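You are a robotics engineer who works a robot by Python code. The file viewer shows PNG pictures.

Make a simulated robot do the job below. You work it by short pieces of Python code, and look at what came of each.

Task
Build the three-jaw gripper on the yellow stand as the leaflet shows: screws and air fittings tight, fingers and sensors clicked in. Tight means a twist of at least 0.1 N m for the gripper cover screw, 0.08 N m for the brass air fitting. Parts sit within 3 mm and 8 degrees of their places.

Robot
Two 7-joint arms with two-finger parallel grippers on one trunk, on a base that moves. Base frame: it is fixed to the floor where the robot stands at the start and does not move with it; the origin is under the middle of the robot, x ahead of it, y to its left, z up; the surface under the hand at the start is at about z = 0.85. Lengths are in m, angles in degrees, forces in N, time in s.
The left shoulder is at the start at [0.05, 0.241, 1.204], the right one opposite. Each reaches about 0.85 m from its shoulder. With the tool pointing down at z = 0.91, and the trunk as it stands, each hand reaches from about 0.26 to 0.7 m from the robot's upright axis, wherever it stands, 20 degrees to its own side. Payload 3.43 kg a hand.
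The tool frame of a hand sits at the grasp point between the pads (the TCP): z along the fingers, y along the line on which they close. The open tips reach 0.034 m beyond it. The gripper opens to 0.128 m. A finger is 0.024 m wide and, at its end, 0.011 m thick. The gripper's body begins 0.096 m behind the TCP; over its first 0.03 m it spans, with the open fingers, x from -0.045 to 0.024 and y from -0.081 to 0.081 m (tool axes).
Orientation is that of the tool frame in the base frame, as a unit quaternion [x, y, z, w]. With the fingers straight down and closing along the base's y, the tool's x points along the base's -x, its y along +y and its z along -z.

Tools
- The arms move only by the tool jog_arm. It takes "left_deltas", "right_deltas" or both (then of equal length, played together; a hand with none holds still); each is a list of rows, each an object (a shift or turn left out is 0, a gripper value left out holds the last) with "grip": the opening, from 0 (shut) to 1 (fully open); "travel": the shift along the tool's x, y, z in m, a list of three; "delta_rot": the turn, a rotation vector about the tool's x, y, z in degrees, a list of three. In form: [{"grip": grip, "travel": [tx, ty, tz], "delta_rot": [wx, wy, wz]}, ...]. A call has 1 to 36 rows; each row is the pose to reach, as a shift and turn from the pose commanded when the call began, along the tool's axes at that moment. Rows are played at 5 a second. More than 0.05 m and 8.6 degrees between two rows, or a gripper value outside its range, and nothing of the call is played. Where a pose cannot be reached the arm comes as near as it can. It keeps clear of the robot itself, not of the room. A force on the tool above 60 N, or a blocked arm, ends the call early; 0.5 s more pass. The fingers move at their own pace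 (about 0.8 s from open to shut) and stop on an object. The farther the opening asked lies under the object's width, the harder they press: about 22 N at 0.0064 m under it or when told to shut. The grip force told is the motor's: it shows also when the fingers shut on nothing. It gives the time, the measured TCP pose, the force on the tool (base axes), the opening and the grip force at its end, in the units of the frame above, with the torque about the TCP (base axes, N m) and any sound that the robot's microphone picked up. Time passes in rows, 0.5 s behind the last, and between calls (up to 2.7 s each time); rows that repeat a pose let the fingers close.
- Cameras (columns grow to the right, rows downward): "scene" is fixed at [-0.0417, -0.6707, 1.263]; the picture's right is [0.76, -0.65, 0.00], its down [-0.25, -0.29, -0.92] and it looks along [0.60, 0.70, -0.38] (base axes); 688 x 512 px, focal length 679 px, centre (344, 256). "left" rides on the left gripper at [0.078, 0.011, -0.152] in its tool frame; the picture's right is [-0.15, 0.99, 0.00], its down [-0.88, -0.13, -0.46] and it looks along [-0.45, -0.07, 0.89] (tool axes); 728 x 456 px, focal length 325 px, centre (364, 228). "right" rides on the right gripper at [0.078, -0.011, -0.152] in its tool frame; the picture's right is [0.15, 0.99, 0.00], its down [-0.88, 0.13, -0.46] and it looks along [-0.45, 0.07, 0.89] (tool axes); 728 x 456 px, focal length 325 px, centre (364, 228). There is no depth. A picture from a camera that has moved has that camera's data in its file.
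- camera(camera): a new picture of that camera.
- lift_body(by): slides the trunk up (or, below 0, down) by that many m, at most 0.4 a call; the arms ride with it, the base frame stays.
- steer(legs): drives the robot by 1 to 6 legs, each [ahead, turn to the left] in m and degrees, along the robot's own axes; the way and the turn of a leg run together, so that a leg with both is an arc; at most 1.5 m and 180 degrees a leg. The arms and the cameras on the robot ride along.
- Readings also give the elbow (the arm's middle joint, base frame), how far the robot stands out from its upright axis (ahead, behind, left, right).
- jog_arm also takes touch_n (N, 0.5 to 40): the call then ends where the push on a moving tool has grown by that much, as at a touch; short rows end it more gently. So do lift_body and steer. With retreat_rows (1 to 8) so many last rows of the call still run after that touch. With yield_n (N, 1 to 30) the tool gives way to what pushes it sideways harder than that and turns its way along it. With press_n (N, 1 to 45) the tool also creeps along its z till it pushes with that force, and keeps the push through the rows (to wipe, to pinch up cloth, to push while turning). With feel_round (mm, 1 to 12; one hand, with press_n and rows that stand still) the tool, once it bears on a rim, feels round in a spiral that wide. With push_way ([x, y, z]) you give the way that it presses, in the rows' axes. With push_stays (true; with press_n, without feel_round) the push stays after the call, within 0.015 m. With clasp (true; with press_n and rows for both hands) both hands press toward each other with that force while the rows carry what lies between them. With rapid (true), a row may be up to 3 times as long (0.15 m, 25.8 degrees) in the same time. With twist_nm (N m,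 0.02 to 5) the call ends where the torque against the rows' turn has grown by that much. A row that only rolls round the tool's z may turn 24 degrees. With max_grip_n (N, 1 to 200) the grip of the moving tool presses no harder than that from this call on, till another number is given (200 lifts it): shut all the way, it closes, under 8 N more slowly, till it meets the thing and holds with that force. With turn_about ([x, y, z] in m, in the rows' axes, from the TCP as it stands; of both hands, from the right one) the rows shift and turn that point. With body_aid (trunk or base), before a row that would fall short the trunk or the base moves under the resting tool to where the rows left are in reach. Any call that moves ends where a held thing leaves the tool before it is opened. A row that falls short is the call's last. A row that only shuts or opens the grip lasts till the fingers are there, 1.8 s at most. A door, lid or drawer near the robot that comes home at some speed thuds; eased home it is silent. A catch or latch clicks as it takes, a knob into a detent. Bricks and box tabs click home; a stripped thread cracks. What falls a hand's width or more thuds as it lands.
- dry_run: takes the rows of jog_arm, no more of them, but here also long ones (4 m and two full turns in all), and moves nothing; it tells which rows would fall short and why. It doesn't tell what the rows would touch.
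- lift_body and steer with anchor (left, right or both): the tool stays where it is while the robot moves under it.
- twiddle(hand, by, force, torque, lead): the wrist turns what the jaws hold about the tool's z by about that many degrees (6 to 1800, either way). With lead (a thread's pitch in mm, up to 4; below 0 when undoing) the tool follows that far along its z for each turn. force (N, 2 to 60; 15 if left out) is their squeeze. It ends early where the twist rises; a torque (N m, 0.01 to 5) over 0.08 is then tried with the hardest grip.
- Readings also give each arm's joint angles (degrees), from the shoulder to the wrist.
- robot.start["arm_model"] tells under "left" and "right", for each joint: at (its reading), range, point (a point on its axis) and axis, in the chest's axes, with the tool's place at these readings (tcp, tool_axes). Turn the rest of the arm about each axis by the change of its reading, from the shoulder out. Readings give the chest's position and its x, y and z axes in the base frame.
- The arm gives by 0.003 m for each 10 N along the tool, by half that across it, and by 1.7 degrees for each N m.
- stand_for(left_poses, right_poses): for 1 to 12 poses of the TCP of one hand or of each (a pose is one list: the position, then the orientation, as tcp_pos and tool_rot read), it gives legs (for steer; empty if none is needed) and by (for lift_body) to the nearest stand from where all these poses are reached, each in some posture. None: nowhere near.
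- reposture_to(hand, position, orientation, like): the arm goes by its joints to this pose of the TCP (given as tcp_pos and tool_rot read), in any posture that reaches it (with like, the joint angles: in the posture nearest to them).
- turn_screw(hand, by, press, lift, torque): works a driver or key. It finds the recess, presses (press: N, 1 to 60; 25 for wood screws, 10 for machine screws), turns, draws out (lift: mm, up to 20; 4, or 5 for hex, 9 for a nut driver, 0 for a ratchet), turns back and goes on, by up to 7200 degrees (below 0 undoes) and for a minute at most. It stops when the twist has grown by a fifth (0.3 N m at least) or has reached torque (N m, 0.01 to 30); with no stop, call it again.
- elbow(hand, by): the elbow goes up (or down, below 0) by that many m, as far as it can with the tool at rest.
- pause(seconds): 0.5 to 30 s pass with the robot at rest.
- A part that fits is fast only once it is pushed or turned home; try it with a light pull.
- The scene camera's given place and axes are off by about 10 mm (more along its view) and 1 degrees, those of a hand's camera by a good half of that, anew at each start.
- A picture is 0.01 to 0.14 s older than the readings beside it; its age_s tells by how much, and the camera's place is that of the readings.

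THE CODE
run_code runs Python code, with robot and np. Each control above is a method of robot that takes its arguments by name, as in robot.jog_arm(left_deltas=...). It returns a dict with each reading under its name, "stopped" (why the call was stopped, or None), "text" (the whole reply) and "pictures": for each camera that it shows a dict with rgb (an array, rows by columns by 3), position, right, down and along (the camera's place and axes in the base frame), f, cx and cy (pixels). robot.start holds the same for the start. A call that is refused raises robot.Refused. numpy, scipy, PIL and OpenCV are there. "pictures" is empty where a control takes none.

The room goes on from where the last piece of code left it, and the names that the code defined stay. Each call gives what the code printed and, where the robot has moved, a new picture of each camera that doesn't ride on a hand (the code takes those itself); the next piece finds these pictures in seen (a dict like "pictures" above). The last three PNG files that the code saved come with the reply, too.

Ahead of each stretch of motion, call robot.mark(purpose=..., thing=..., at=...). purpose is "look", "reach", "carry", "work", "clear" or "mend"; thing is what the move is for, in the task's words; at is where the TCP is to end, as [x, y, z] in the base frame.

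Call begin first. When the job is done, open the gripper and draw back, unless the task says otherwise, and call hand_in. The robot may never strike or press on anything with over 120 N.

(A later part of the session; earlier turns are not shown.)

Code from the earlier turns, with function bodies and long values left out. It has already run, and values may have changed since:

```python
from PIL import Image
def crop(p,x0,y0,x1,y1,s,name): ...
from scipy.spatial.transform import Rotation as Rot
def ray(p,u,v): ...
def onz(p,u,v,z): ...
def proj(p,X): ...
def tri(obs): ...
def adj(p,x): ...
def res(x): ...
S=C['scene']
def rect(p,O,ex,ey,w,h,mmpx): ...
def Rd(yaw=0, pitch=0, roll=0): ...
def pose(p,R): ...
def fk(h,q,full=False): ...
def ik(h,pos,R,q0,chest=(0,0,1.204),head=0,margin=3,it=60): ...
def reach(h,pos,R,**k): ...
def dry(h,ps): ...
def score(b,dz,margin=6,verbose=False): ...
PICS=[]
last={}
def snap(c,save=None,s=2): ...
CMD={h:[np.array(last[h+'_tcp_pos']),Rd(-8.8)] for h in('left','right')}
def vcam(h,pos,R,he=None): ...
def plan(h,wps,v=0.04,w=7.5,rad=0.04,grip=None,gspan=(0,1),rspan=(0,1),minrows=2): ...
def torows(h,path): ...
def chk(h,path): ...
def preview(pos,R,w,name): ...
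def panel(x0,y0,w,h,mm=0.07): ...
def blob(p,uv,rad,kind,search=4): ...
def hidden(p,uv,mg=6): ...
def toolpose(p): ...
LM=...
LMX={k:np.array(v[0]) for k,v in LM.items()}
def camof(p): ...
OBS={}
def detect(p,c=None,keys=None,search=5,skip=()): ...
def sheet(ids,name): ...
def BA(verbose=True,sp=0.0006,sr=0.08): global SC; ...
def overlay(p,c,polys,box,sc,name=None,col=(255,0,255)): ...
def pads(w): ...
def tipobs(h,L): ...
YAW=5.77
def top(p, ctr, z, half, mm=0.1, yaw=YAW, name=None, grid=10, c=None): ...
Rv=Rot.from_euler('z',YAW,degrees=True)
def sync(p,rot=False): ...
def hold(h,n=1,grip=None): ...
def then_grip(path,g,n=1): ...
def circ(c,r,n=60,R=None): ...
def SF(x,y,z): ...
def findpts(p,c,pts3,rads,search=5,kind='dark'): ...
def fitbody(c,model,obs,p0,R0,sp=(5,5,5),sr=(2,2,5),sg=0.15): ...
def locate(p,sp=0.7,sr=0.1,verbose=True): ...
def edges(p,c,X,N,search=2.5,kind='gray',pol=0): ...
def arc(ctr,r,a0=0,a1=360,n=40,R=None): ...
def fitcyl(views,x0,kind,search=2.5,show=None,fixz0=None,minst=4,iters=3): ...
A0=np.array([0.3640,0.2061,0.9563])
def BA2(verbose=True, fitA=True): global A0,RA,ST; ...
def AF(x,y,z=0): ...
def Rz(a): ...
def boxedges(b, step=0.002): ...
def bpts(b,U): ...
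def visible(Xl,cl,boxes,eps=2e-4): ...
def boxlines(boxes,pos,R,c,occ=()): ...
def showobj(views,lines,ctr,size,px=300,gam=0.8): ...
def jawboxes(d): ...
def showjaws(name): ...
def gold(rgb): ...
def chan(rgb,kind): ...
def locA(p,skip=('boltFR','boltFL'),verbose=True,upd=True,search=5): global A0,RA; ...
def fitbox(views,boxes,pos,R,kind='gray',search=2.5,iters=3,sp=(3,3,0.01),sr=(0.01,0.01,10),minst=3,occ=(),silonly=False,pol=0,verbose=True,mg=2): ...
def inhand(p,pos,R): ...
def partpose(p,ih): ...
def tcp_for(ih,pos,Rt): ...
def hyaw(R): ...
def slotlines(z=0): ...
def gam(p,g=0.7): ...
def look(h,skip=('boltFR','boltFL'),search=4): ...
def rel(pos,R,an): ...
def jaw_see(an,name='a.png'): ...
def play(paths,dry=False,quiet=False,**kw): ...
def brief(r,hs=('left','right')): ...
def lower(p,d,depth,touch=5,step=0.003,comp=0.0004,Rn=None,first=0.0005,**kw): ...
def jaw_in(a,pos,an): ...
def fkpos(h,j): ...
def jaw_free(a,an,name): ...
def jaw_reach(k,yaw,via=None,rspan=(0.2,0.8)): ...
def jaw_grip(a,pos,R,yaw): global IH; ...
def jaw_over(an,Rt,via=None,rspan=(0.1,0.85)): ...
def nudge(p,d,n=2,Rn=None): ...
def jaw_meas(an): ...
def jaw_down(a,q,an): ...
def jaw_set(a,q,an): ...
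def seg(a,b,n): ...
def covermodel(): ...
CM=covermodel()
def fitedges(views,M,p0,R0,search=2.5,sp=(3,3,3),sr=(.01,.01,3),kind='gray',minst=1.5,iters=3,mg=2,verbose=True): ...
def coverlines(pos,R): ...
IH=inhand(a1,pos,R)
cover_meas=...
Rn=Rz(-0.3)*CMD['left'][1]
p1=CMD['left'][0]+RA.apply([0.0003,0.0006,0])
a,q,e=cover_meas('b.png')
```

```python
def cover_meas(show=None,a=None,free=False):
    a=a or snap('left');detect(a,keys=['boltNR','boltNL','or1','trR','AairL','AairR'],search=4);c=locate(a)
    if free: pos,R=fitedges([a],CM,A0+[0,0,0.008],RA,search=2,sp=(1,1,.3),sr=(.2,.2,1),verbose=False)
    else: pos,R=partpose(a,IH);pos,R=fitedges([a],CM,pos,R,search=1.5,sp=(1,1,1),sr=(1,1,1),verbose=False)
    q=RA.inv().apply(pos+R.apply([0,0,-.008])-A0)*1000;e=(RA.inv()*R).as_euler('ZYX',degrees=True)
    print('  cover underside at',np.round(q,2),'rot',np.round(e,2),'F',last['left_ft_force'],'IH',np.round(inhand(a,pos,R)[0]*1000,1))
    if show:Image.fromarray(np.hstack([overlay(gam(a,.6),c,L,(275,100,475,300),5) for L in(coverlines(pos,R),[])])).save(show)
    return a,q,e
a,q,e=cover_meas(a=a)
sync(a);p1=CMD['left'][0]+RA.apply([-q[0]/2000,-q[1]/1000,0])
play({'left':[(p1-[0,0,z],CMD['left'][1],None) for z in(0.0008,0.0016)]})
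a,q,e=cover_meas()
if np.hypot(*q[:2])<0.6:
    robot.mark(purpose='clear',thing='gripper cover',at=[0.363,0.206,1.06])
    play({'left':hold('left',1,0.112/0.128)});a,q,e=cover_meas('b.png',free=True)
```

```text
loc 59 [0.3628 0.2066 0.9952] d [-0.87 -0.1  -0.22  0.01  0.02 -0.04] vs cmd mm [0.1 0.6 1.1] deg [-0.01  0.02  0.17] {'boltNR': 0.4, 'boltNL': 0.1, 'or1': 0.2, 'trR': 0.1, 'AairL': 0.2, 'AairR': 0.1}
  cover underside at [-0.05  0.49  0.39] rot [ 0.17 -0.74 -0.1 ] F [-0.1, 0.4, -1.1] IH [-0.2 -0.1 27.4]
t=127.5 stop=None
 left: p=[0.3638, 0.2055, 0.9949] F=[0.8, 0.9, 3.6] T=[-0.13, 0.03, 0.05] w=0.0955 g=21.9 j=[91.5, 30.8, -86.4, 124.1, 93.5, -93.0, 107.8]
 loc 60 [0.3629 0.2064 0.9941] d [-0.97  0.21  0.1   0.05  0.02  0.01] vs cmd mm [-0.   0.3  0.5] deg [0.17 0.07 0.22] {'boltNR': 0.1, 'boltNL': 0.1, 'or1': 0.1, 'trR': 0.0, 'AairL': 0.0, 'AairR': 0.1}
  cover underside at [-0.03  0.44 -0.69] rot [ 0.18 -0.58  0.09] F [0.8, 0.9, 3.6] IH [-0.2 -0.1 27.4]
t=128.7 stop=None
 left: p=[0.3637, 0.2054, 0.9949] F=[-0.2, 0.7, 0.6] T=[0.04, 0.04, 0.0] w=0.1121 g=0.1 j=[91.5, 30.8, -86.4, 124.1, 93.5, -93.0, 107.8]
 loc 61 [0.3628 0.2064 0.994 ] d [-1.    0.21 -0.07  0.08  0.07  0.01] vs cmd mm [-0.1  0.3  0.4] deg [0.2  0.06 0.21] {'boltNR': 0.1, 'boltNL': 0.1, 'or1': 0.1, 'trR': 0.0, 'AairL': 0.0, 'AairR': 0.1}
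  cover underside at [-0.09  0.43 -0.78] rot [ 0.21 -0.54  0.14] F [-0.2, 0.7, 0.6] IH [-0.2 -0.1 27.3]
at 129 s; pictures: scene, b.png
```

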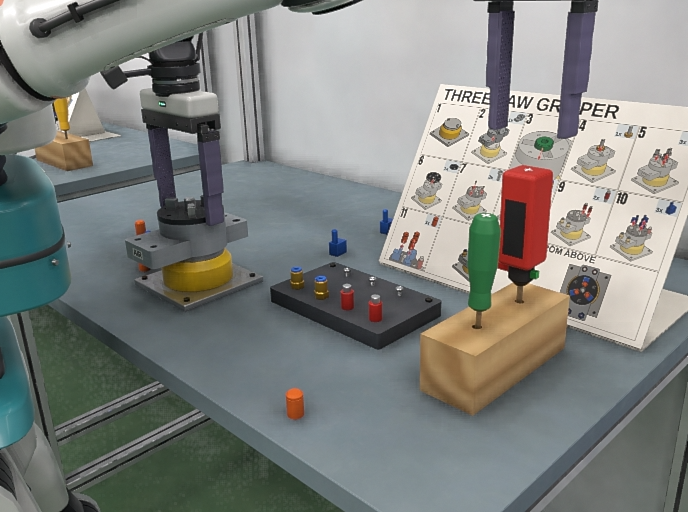

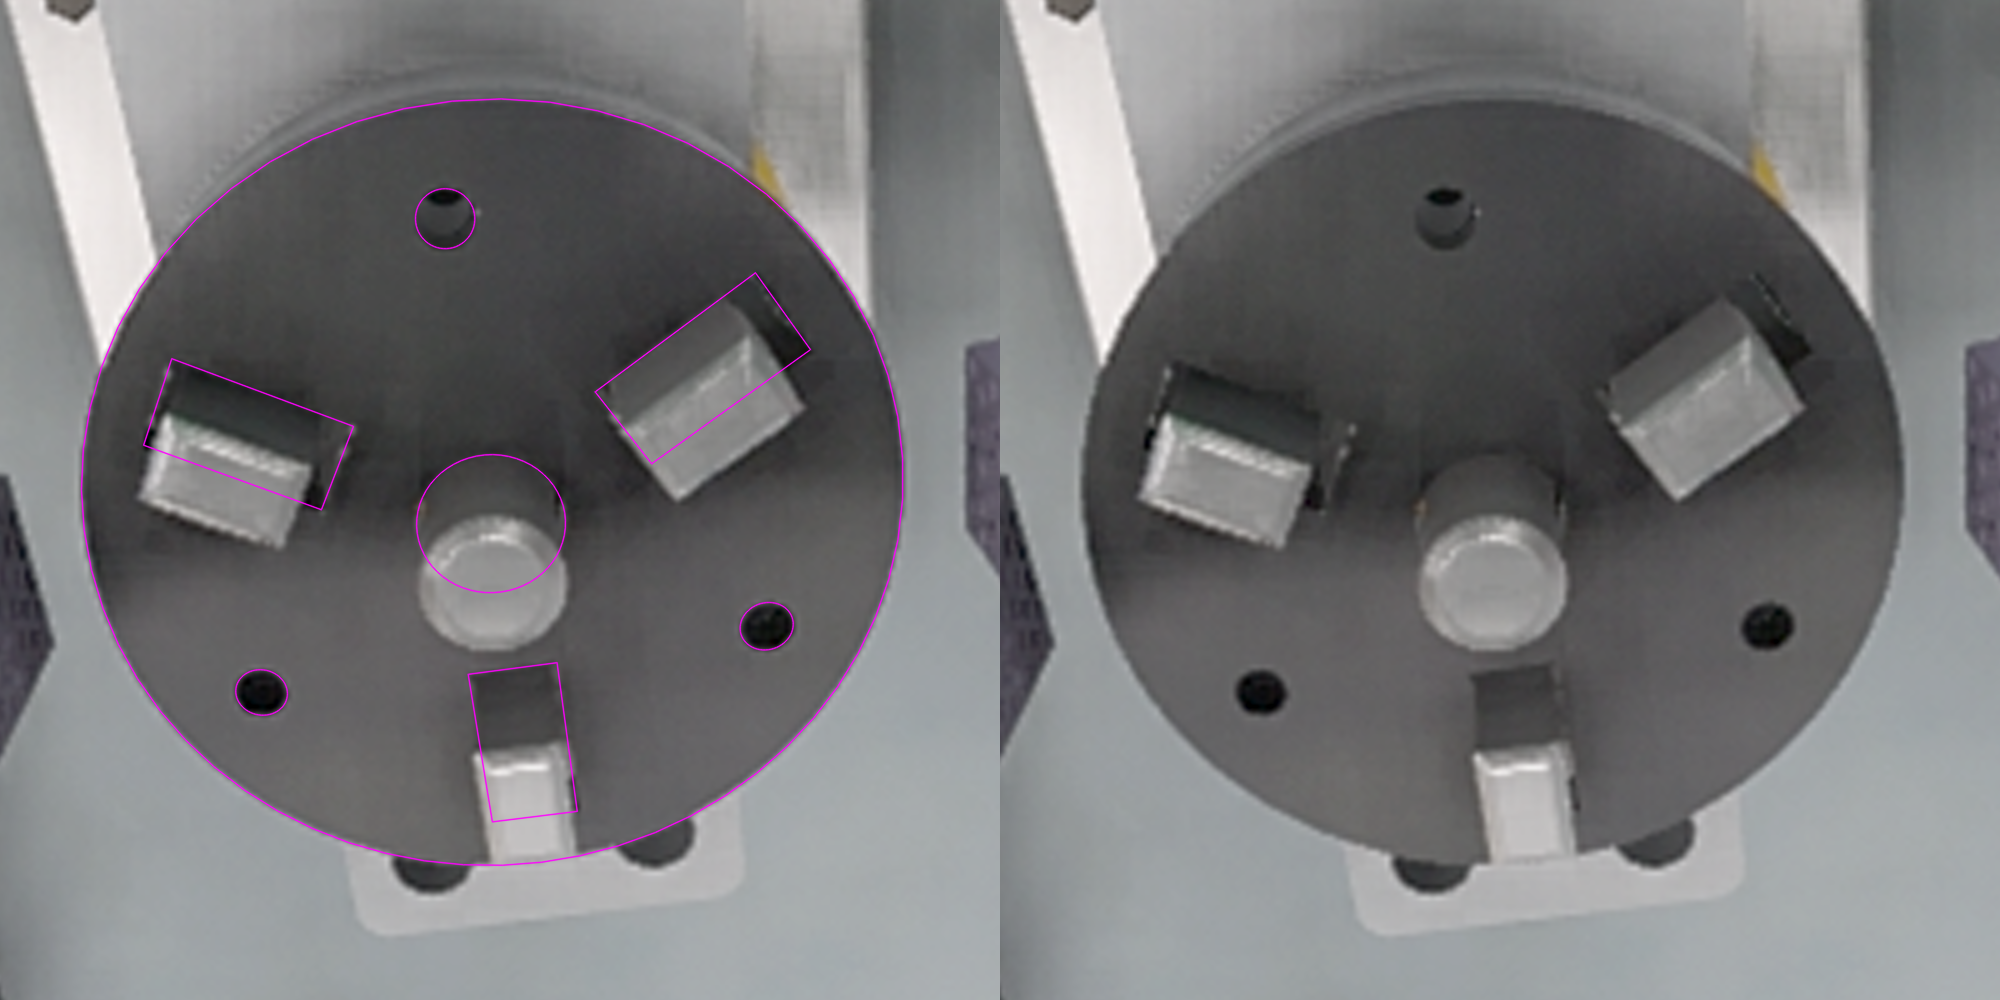

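```python
COV=(A0+RA.apply([-0.0001,0.0004,0.0073]),Rz(0.2)*RA)
for k in('Ah0','Ah1','Ah2'):LM.pop(k)
sync(a);p0=CMD['left'][0];tp=np.array([0.40,0.405,1.0]);Rt=Rd(YAW,0,-20)
pa=plan('left',[p0+[0,0,0.055],[0.385,0.33,1.05],(tp,Rt)],v=0.04,rad=0.04,grip=0.036/0.128,gspan=(0.55,1),rspan=(0.4,1));chk('left',pa)
robot.mark(purpose='clear',thing='gripper cover',at=list(tp))
play({'left':pa});aw=snap('left','a.png');detect(aw,search=5);locate(aw)
bd=PICS[29];detect(bd,keys=['boltFR','trR']);OBS[29]['rdrv']=np.array([728.5,364.5])/2;OBS[29]['gdrv']=np.array([752,119])/2;locate(bd)
print(tri([(camof(PICS[i]),*OBS[i]['rdrv']) for i in(0,7,29)]))
print('hole',tri([(camof(PICS[0]),490+415/14,245+795/14),(camof(PICS[7]),70+(1430-840)/14,210+280/14)]))
SCR={}
for k,L in {'R':[(0,799,577),(2,597,428),(19,251,637),(25,169,470),(29,998,309)],'M':[(0,745,557),(2,658,431),(19,339,628),(25,264,482),(29,1071,320)],'L':[(0,694,540),(2,720,434),(19,427,618),(25,358,494),(29,1141,331)]}.items():
    SCR[k],e=tri([(camof(PICS[i]),u/2,v/2) for i,u,v in L]);print(k,SCR[k],e)
Image.fromarray(np.vstack([showobj([PICS[i] for i in(0,19,25,29,38)],lambda c:[circ(X,.0045),circ(X-[0,0,.003],.0045),np.array([X,X-[0,0,.011]])],X-[0,0,.004],.013,px=330) for X in SCR.values()])).save('b.png')
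```

```text
ik worst mm 0.1 min [ 81.  31. -85. 123.  95. -98.  56.] max [ 97.  88. -75. 133. 103. -77. 108.] end [ 81.  88. -77. 131. 103. -77.  56.]
t=131.5 stop=None
 left: p=[0.3988, 0.4039, 0.9989] F=[0.0, 0.1, 0.0] T=[0.04, 0.0, 0.0] w=0.0363 g=0.0 j=[79.4, 88.4, -76.0, 130.8, 103.1, -75.9, 55.9]
 loc 62 [0.399  0.4047 0.9989] d [-0.41  0.39 -0.23  0.06  0.14 -0.07] vs cmd mm [-1.  -0.3 -1.1] deg [-0.15  0.01 -0.02] {'boltNL': 0.1, 'boltFR': 8.0, 'boltFL': 0.1, 'or1': 0.1, 'trR': 0.2, 'AsL': 0.1, 'AsR': 0.1}
 loc 29 [ 0.5459 -0.245   1.1502] d [-0.21 -0.09  0.05 -0.11 -0.04  0.06] vs cmd mm [-0.  -0.7  0.2] deg [-0.06  0.29  0.11] {'boltFR': 0.0, 'trR': 0.2, 'rdrv': 0.5, 'gdrv': 0.3}
(array([ 0.5459, -0.2445,  1.0753]), [array([0. , 0.2]), array([-0.2,  0.2]), array([ 0.3, -0. ])])
hole (array([ 0.5459, -0.246 ,  0.9185]), [array([-0.1,  0.1]), array([-0. ,  0.1])])
R [ 0.5264 -0.0642  0.8803] [array([-0.2,  0.3]), array([-0.3, -0.1]), array([0.8, 0.9]), array([-0.3,  0.3]), array([ 0.2, -0.7])]
M [ 0.5212 -0.0144  0.8809] [array([-0.2,  0.3]), array([ 0.2, -0.1]), array([-0. ,  0.7]), array([-0.1,  0.5]), array([-0.2, -0.5])]
L [0.5161 0.0352 0.8806] [array([ 0.2, -0.1]), array([-0. , -0.3]), array([0.4, 0.5]), array([0. , 0.2]), array([-0. , -0.5])]
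at 132 s; pictures: scene, a.png, b.png
```

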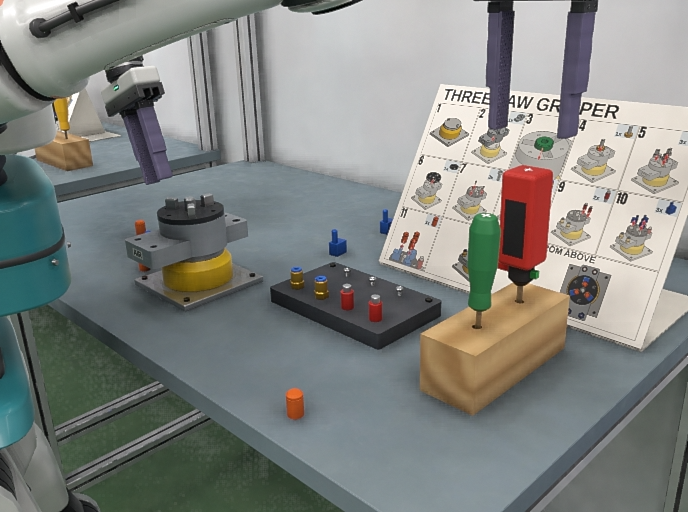

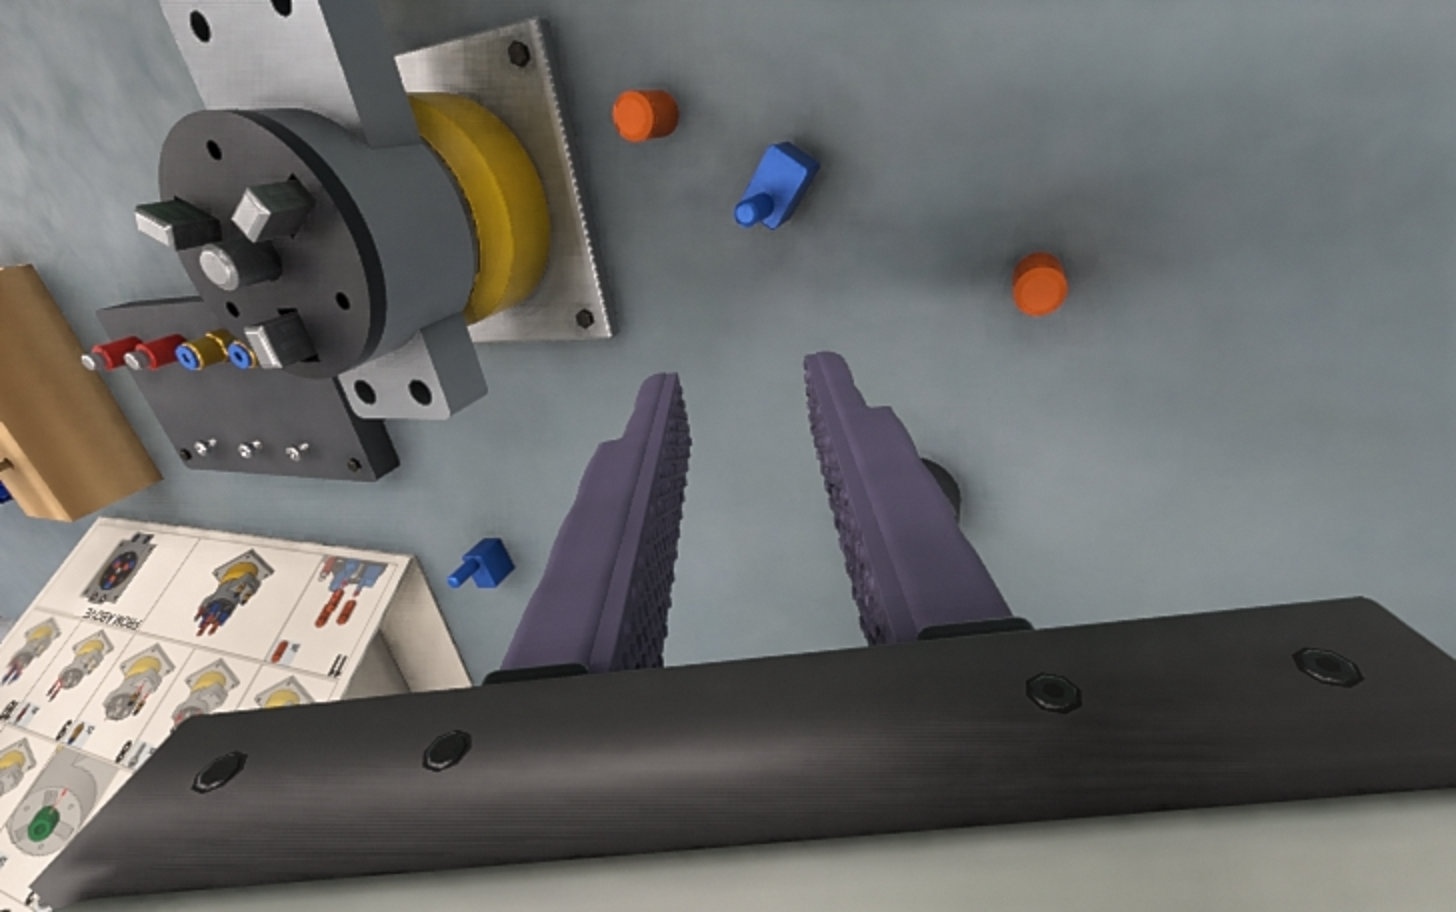

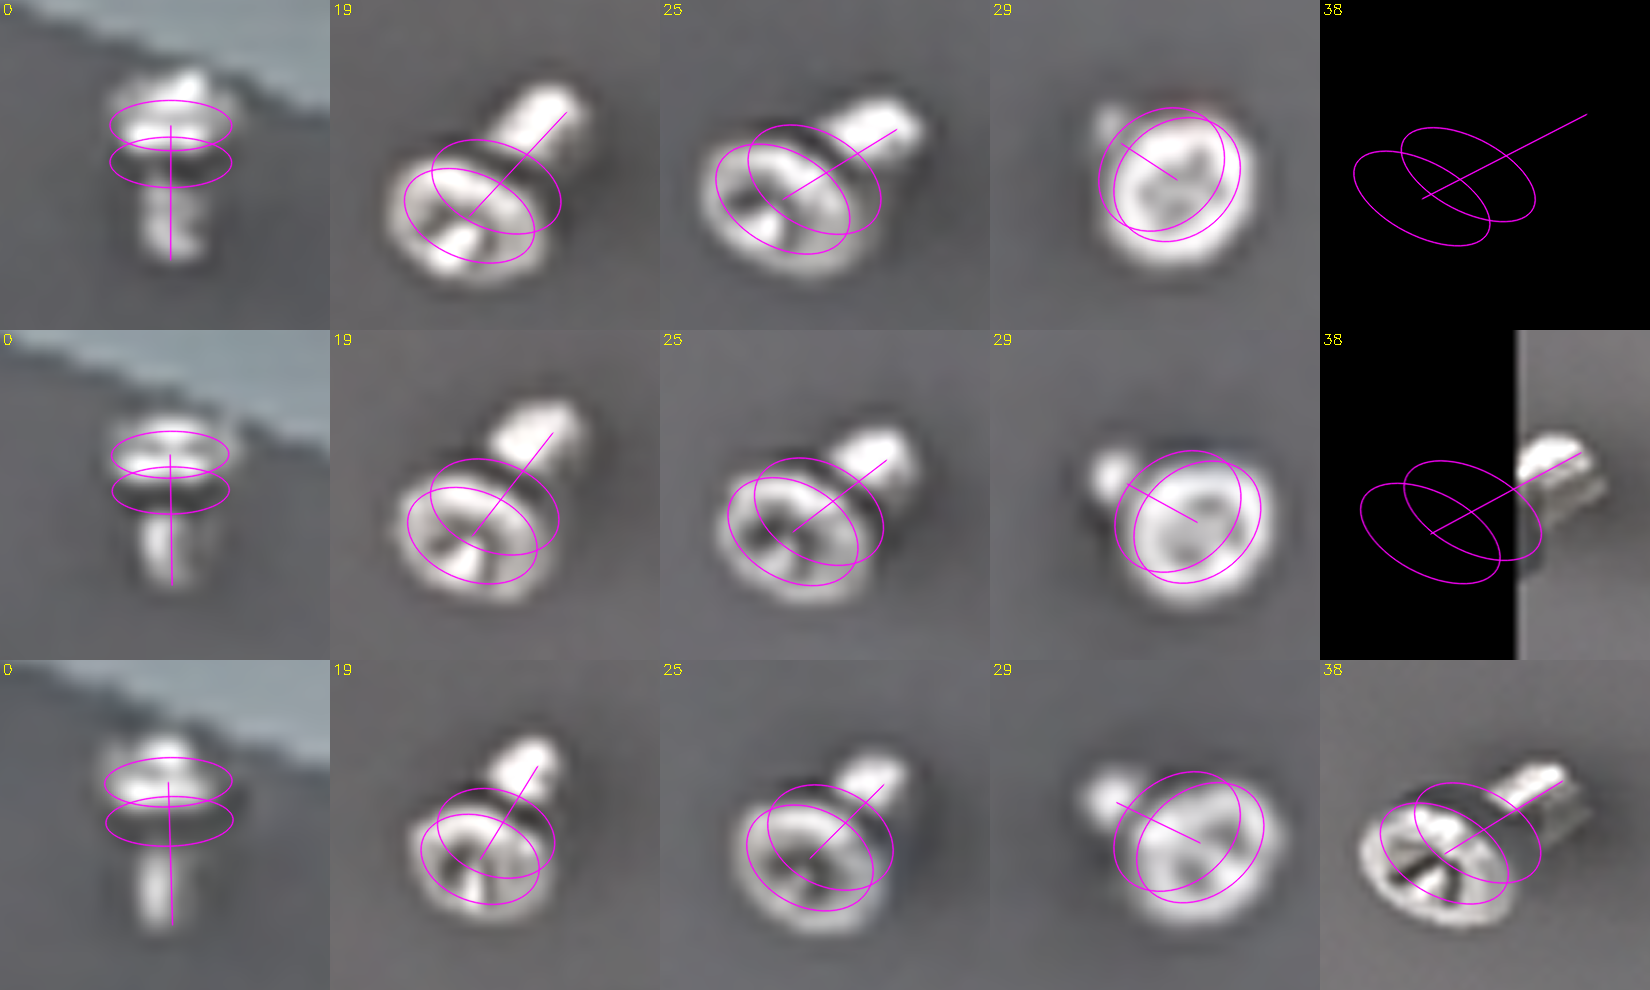

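```python
OBS[aw['id']].pop('boltFR');locate(aw)
SCR={'L':np.array([0.5168,0.0352,0.8815]),'M':np.array([0.5218,-0.0145,0.8815]),'R':np.array([0.5269,-0.0642,0.8815])}
DB=[(-.022,.022,-.022,.022,-0.115,0)]
dp,dR=LMX['rdrv'].copy(),Rv
Image.fromarray(showobj([PICS[i] for i in(0,7,29)],lambda c:boxlines(DB,dp,dR,c)+[np.array([dp,dp-[0,0,.157]])],dp-[0,0,.06],.10,px=660)).save('a.png')
top(PICS[29],dp,dp[2],0.035,0.08,name='b.png');
```

```text
loc 62 [0.3989 0.4047 0.999 ] d [-0.51  0.42 -0.15  0.08  0.1  -0.05] vs cmd mm [-1.1 -0.3 -1. ] deg [-0.13 -0.03  0.01] {'boltNL': 0.2, 'boltFL': 0.1, 'or1': 0.1, 'trR': 0.1, 'AsL': 0.1, 'AsR': 0.1}
at 132 s; pictures: a.png, b.png
```

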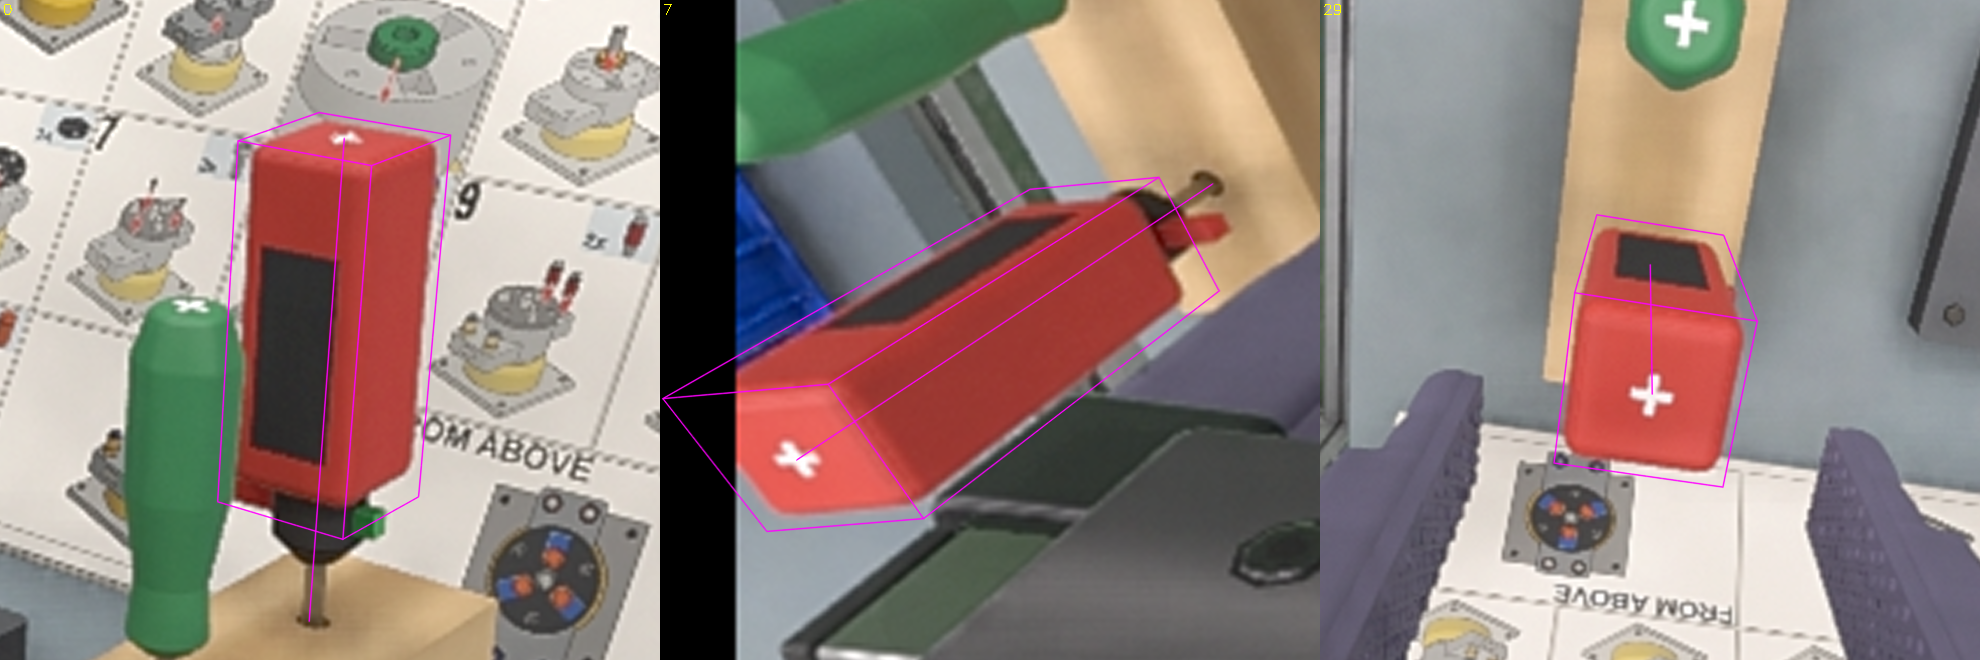

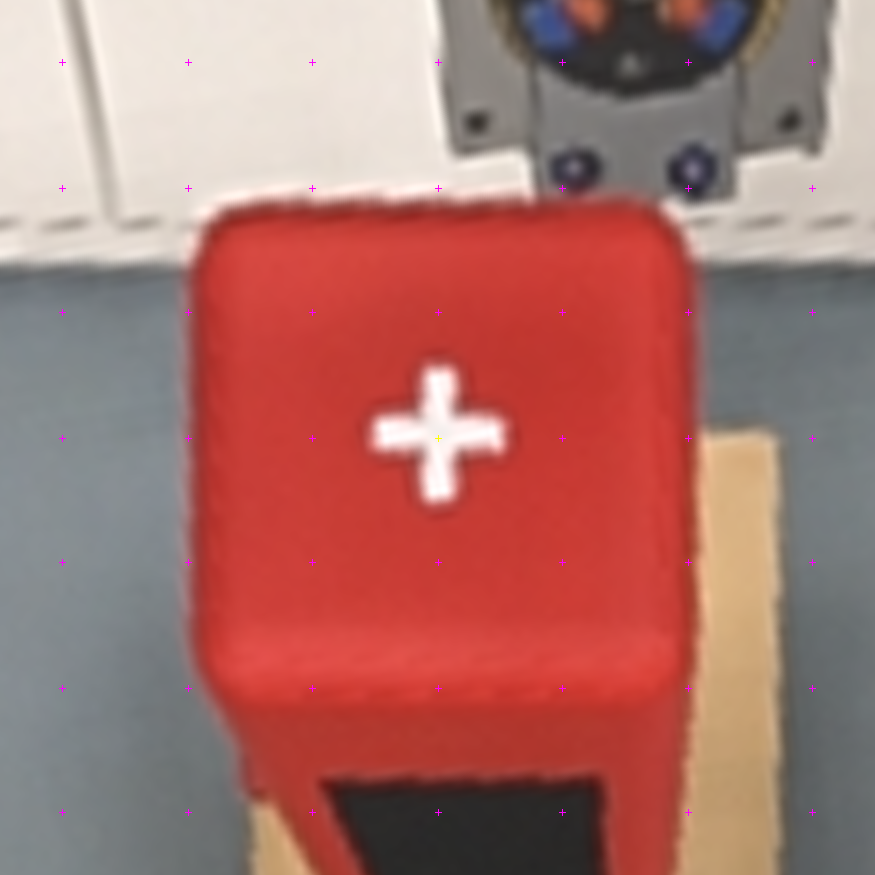

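```python
sync(bd);CMD['right'][0]=np.array([0.5459,-0.2448,1.1502]);CMD['right'][1]=Rot.from_euler('y',0.2,degrees=True)*Rd(YAW)
g=np.array([0.5459,-0.2452,1.016])
pa=plan('right',[(g,Rd(YAW))],v=0.03)
robot.mark(purpose='reach',thing='electric screwdriver',at=list(g))
play({'right':pa});b=snap('right','a.png');detect(b,keys=['trR','boltFR']);c=locate(b)
print(proj(c,LMX['rdrv']),blob(b,proj(c,LMX['rdrv']),10,'gray',4),last['right_tool_rot'])
```

```text
t=133.2 stop=None
 right: p=[0.5436, -0.2455, 1.0171] F=[-0.8, -0.8, 0.6] T=[-0.01, -0.01, 0.0] w=0.0702 g=0.1 j=[96.7, 41.7, -93.5, 64.4, 94.1, -93.3, 8.2]
 loc 63 [ 0.5447 -0.2461  1.0167] d [-0.35 -0.29 -0.24 -0.03  0.02  0.02] vs cmd mm [-1.2 -0.9  0.7] deg [-0.24  0.18  0.01] {'trR': 0.0}
[367.9671 298.1893] (array([366.5807, 298.4297]), np.float64(8.79132576769175)) [-0.05, 0.999, -0.002, -0.001]
at 133 s; pictures: scene, a.png
```

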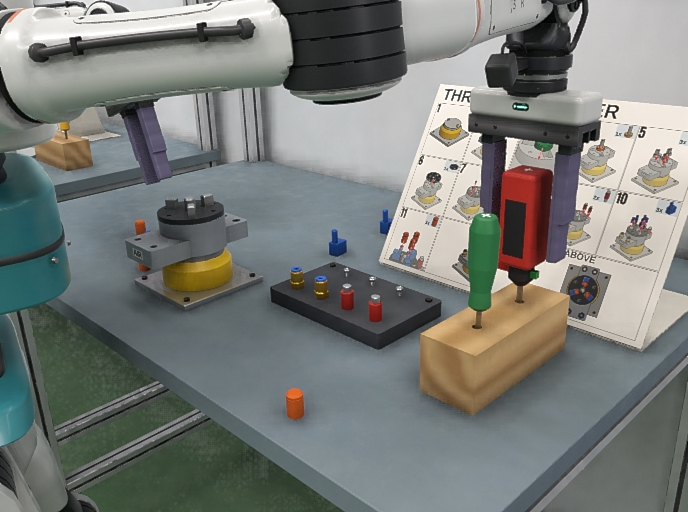

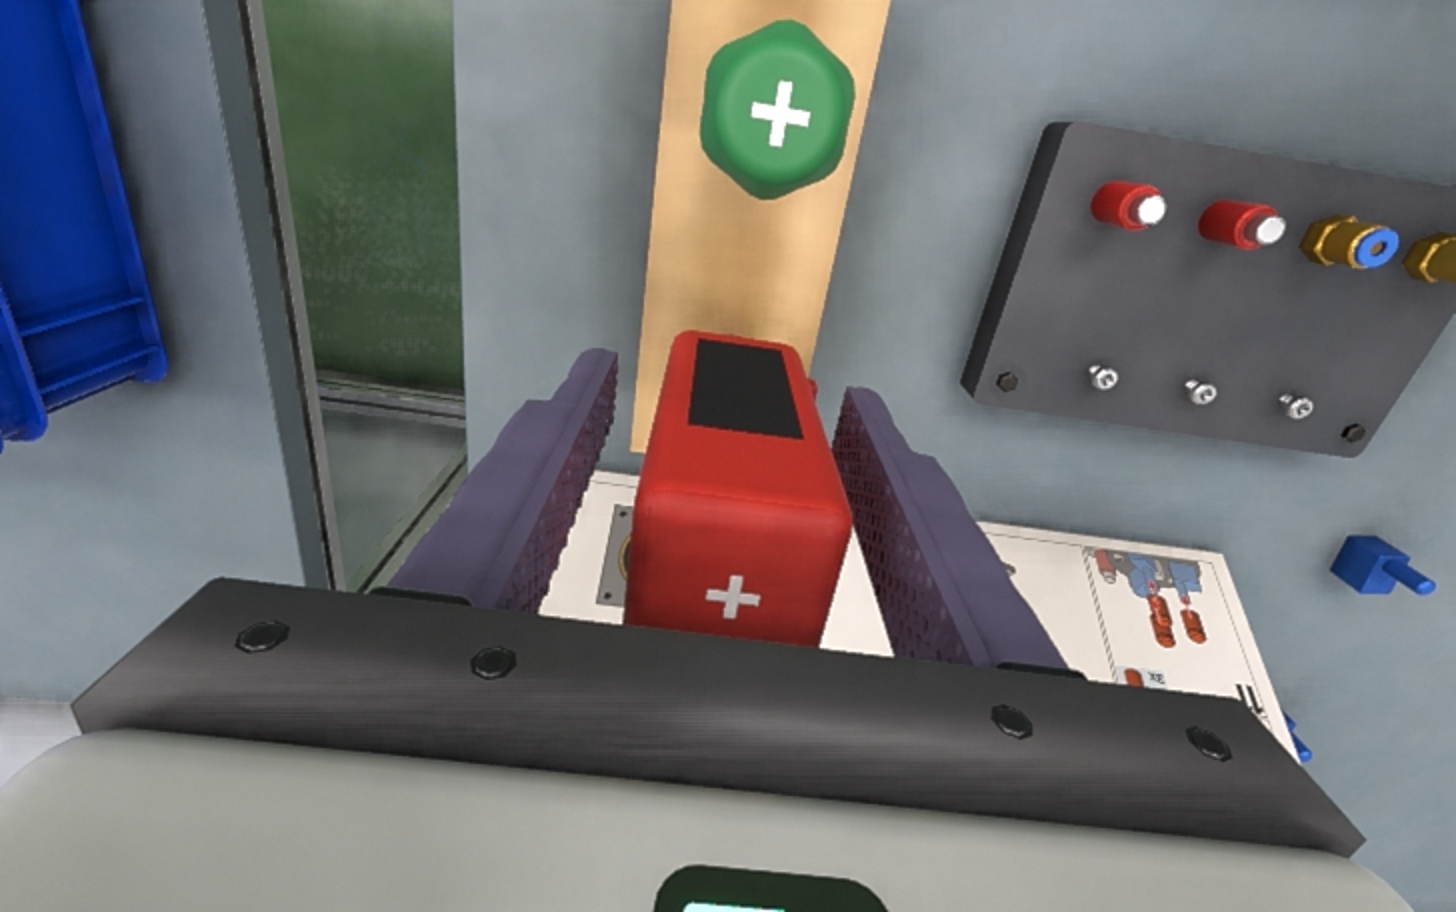

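```python
sync(b);p1=np.array([0.5459,-0.2457,1.0167])
play({'right':then_grip([(p1,CMD['right'][1],None)],0.0)})
b1=snap('right');detect(b1,keys=['trR']);locate(b1);DGRASP=(b1['fit'][0].copy(),b1['fit'][1]);sg_=snap('scene')
robot.mark(purpose='carry',thing='electric screwdriver',at=[0.527,-0.064,1.03])
play({'right':plan('right',[CMD['right'][0]+[0,0,0.078]],v=0.022)})
b=snap('right','a.png');detect(b,keys=['trR']);locate(b);sc=snap('scene')
Image.fromarray(np.hstack([overlay(q_,S,[],(480,100,570,320),5) for q_ in(sg_,sc)]+[overlay(b,S,[],(330,120,420,340),5)])).save('b.png')
```

```text
t=134.6 stop=None
 right: p=[0.5445, -0.2452, 1.0165] F=[0.3, 0.6, 0.8] T=[0.01, 0.0, 0.02] w=0.042 g=21.7 j=[96.7, 41.5, -93.4, 64.1, 94.0, -93.3, 8.1]
 loc 64 [ 0.5456 -0.2462  1.0165] d [ 0.13 -0.14 -0.04 -0.01 -0.01 -0.01] vs cmd mm [-0.3 -0.5 -0.2] deg [-0.29  0.13 -0.05] {'trR': 0.0}
t=136.0 stop=None
 right: p=[0.5445, -0.2461, 1.0951] F=[0.2, 0.0, -3.0] T=[0.03, -0.01, 0.03] w=0.042 g=22.2 j=[104.9, 38.6, -92.9, 58.8, 96.6, -101.7, 6.1]
 loc 66 [ 0.5462 -0.246   1.0964] d [-0.04  0.04  0.01  0.    0.    0.  ] vs cmd mm [ 0.3 -0.3  1.7] deg [-0.18  0.17 -0.01] {'trR': 0.0}
at 136 s; pictures: scene, a.png, b.png
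```

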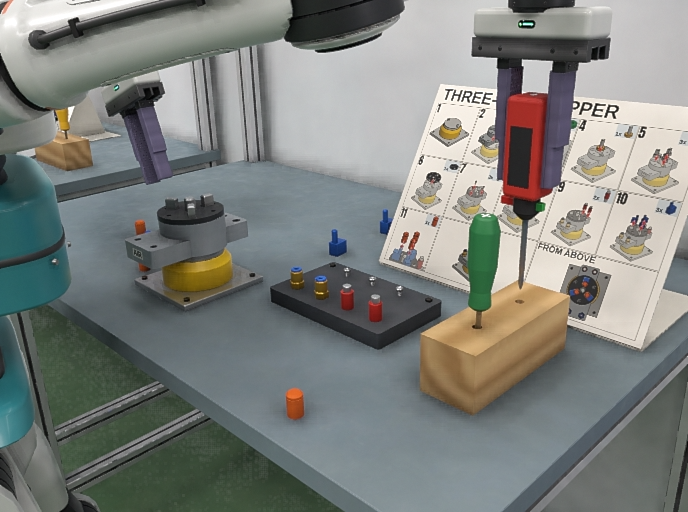

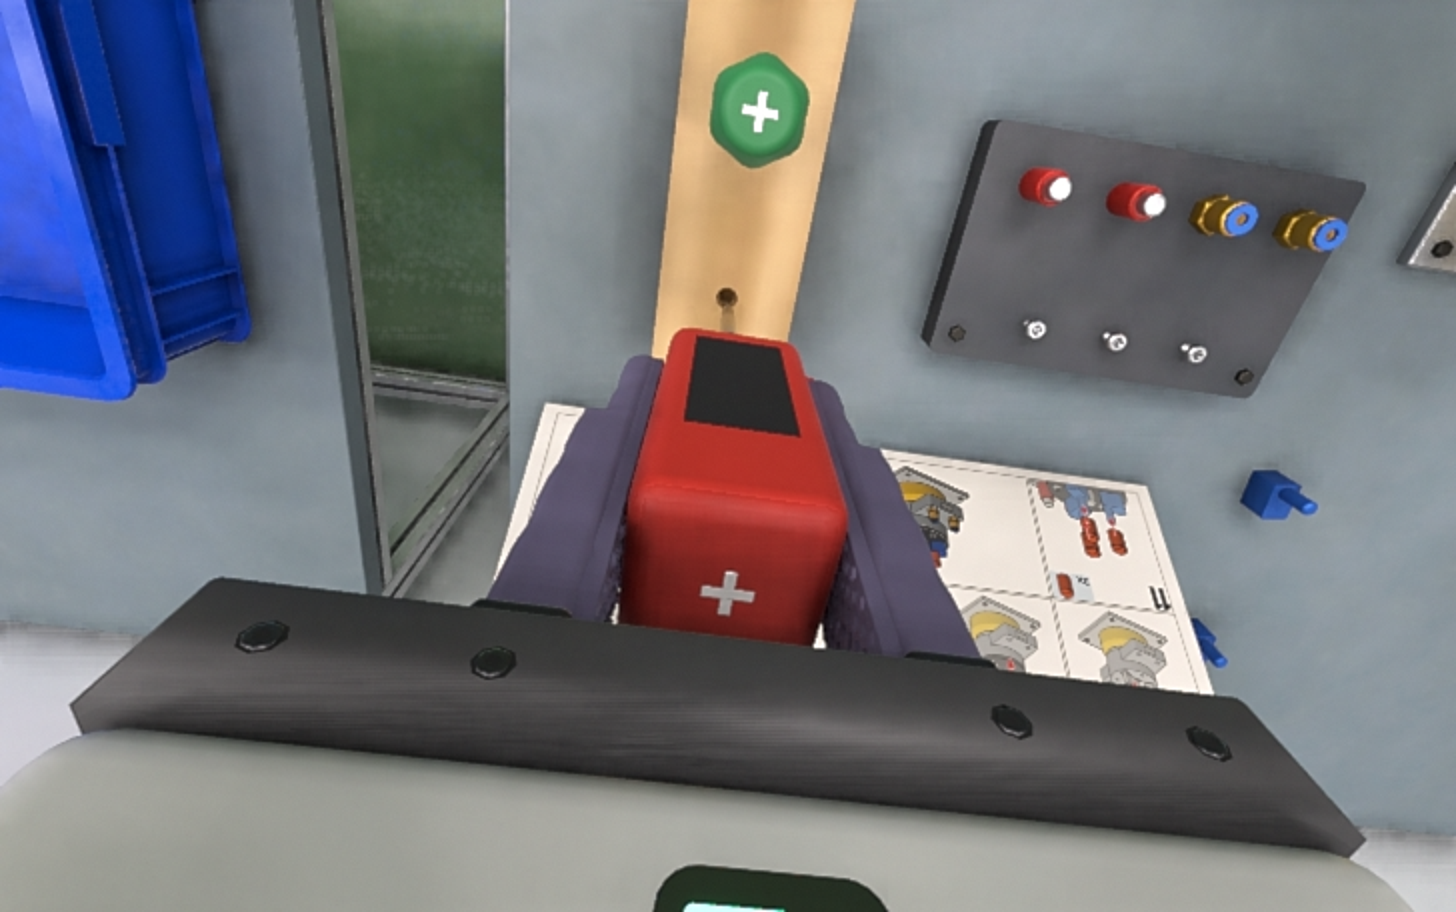

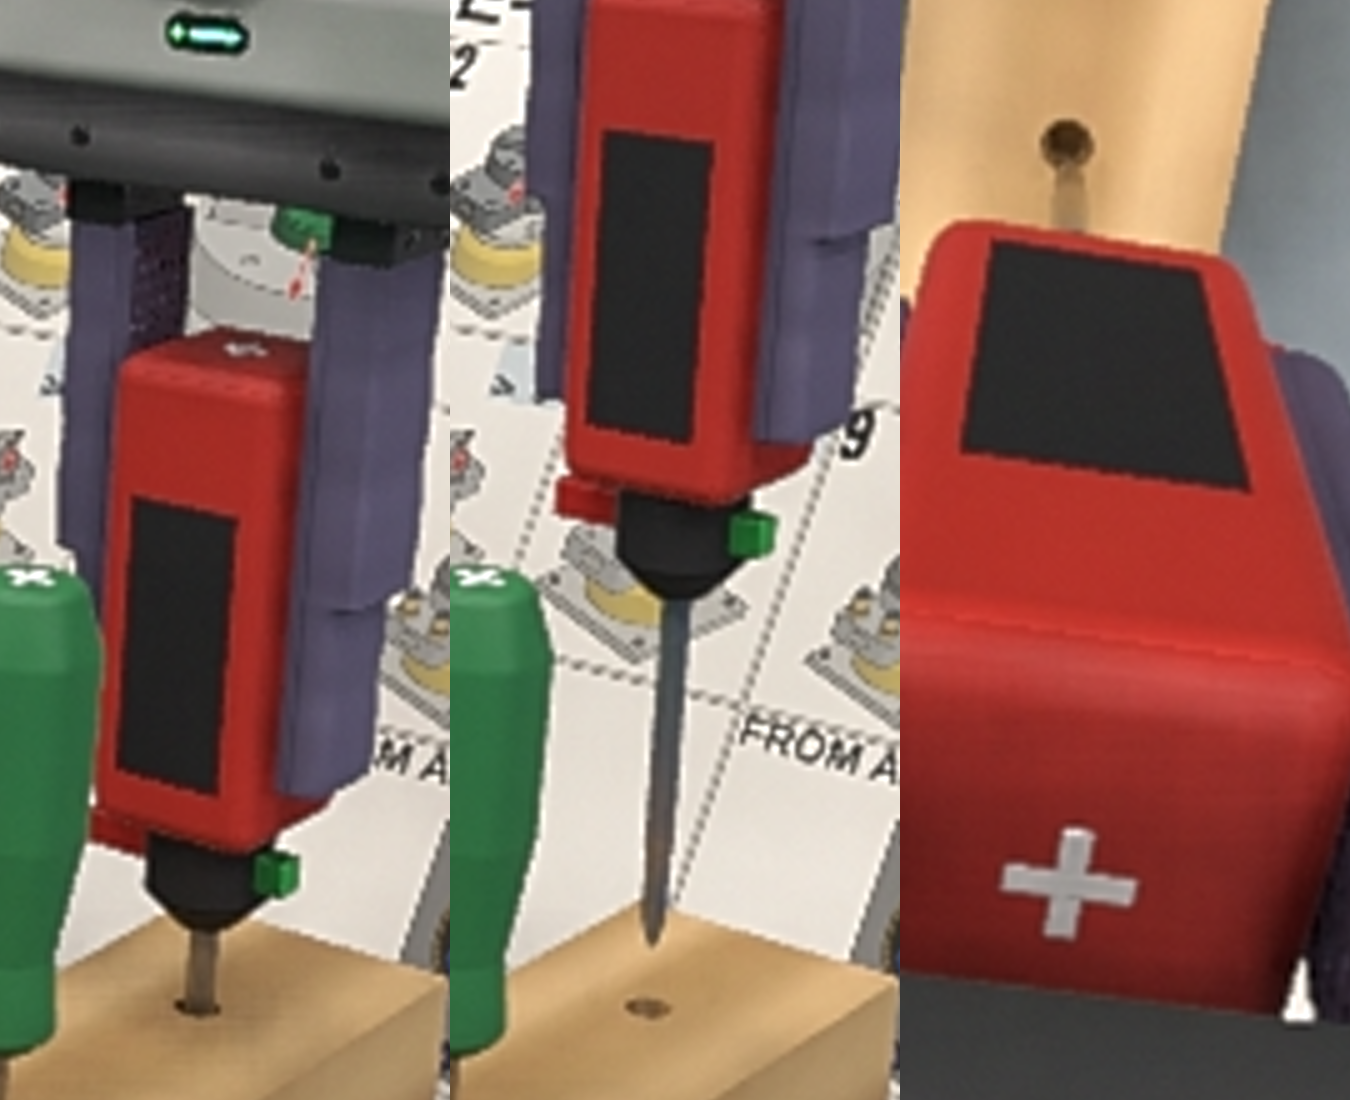

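```python
c=camof(b);X,e=tri([(camof(sc),520.4,289.6),(c,363.6,153.2)]);print(X,e)
TIP=b['fit'][1].inv().apply(X-b['fit'][0]);print('TIP',TIP*1000)
hb=blob(b,(363.4,148.6),4.5,'dark',2);print('hole',onz(c,*hb[0],0.9185));DH=onz(c,*hb[0],0.9185)
print('top',b['fit'][1].inv().apply(onz(c,363.8,296.6,b['fit'][0][2]+0.0588)-b['fit'][0])*1000)
sync(b);RD=CMD['right'][1]
tp=SCR['R']+[0,0,0.008]-RD.apply(TIP);p0=CMD['right'][0]
pa=plan('right',[np.r_[tp[:2],p0[2]+0.004],tp],v=0.035,rad=0.04);chk('right',pa)
robot.mark(purpose='reach',thing='gripper cover screw',at=list(tp))
play({'right':pa+[pa[-1]]})
def tipviews(X,name,size=0.02,extra=lambda c:[],lcam=True):
    b=snap('right');detect(b,skip=('boltFL','boltFR') if CMD['right'][0][1]>0.1 else (),search=4);c=locate(b)
    o=OBS[b['id']];bad=[k for k in o if np.linalg.norm(proj(c,LMX[k])-o[k])>1.0]
    if bad:
        for k in bad:o.pop(k)
        locate(b)
    sc=snap('scene');l=snap('left');l['fit']=aw['fit']
    T=b['fit'][0]+b['fit'][1].apply(TIP);print('  tip - target mm',np.round((T-X)*1000,2))
    L=lambda c:[T,np.array(X)]+extra(c)
    Image.fromarray(np.vstack([showobj([b,sc,l],f,X+[0,0,size*.4],size,px=560) for f in(L,lambda c:[])])).save(name)
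    return b,sc,l,T
b,sc,l,T=tipviews(SCR['R'],'a.png',extra=lambda c:[circ(SCR['R']-[0,0,.001],.005)])
```

```text
[ 0.546  -0.2462  0.9341] [array([ 0.3, -0. ]), array([ 0.3, -0.1])]
TIP [ -0.2903   0.2643 162.2291]
hole [ 0.5459 -0.2468  0.9185]
top [ -0.4964  -0.2793 -58.8013]
ik worst mm 0.0 min [ 101.   29.  -93.   60.   97. -102.    8.] max [105.  39. -91.  79. 101. -95.  35.] end [101.  30. -92.  79.  99. -95.  35.]
t=138.2 stop=None
 right: p=[0.5283, -0.062, 1.0497] F=[0.3, 0.2, -3.4] T=[0.01, 0.01, -0.02] w=0.042 g=21.5 j=[101.0, 28.8, -92.5, 78.7, 99.0, -94.9, 35.6]
 loc 68 [ 0.5296 -0.0629  1.0493] d [ 0.02 -0.02 -0.75  0.05  0.1   0.1 ] vs cmd mm [ 2.9  1.6 -2.4] deg [-0.21  0.28  0.1 ] {'boltFR': 0.4, 'boltFL': 7.8, 'trR': 0.1, 'AsR': 0.2}
 loc 68 [ 0.5291 -0.0627  1.0495] d [-0.43  0.18 -0.51 -0.01 -0.01  0.01] vs cmd mm [ 2.5  1.8 -2.2] deg [-0.27  0.16  0.01] {'boltFR': 0.1, 'trR': 0.1, 'AsR': 0.1}
  tip - target mm [2.03 1.07 5.8 ]
at 138 s; pictures: scene, a.png
```

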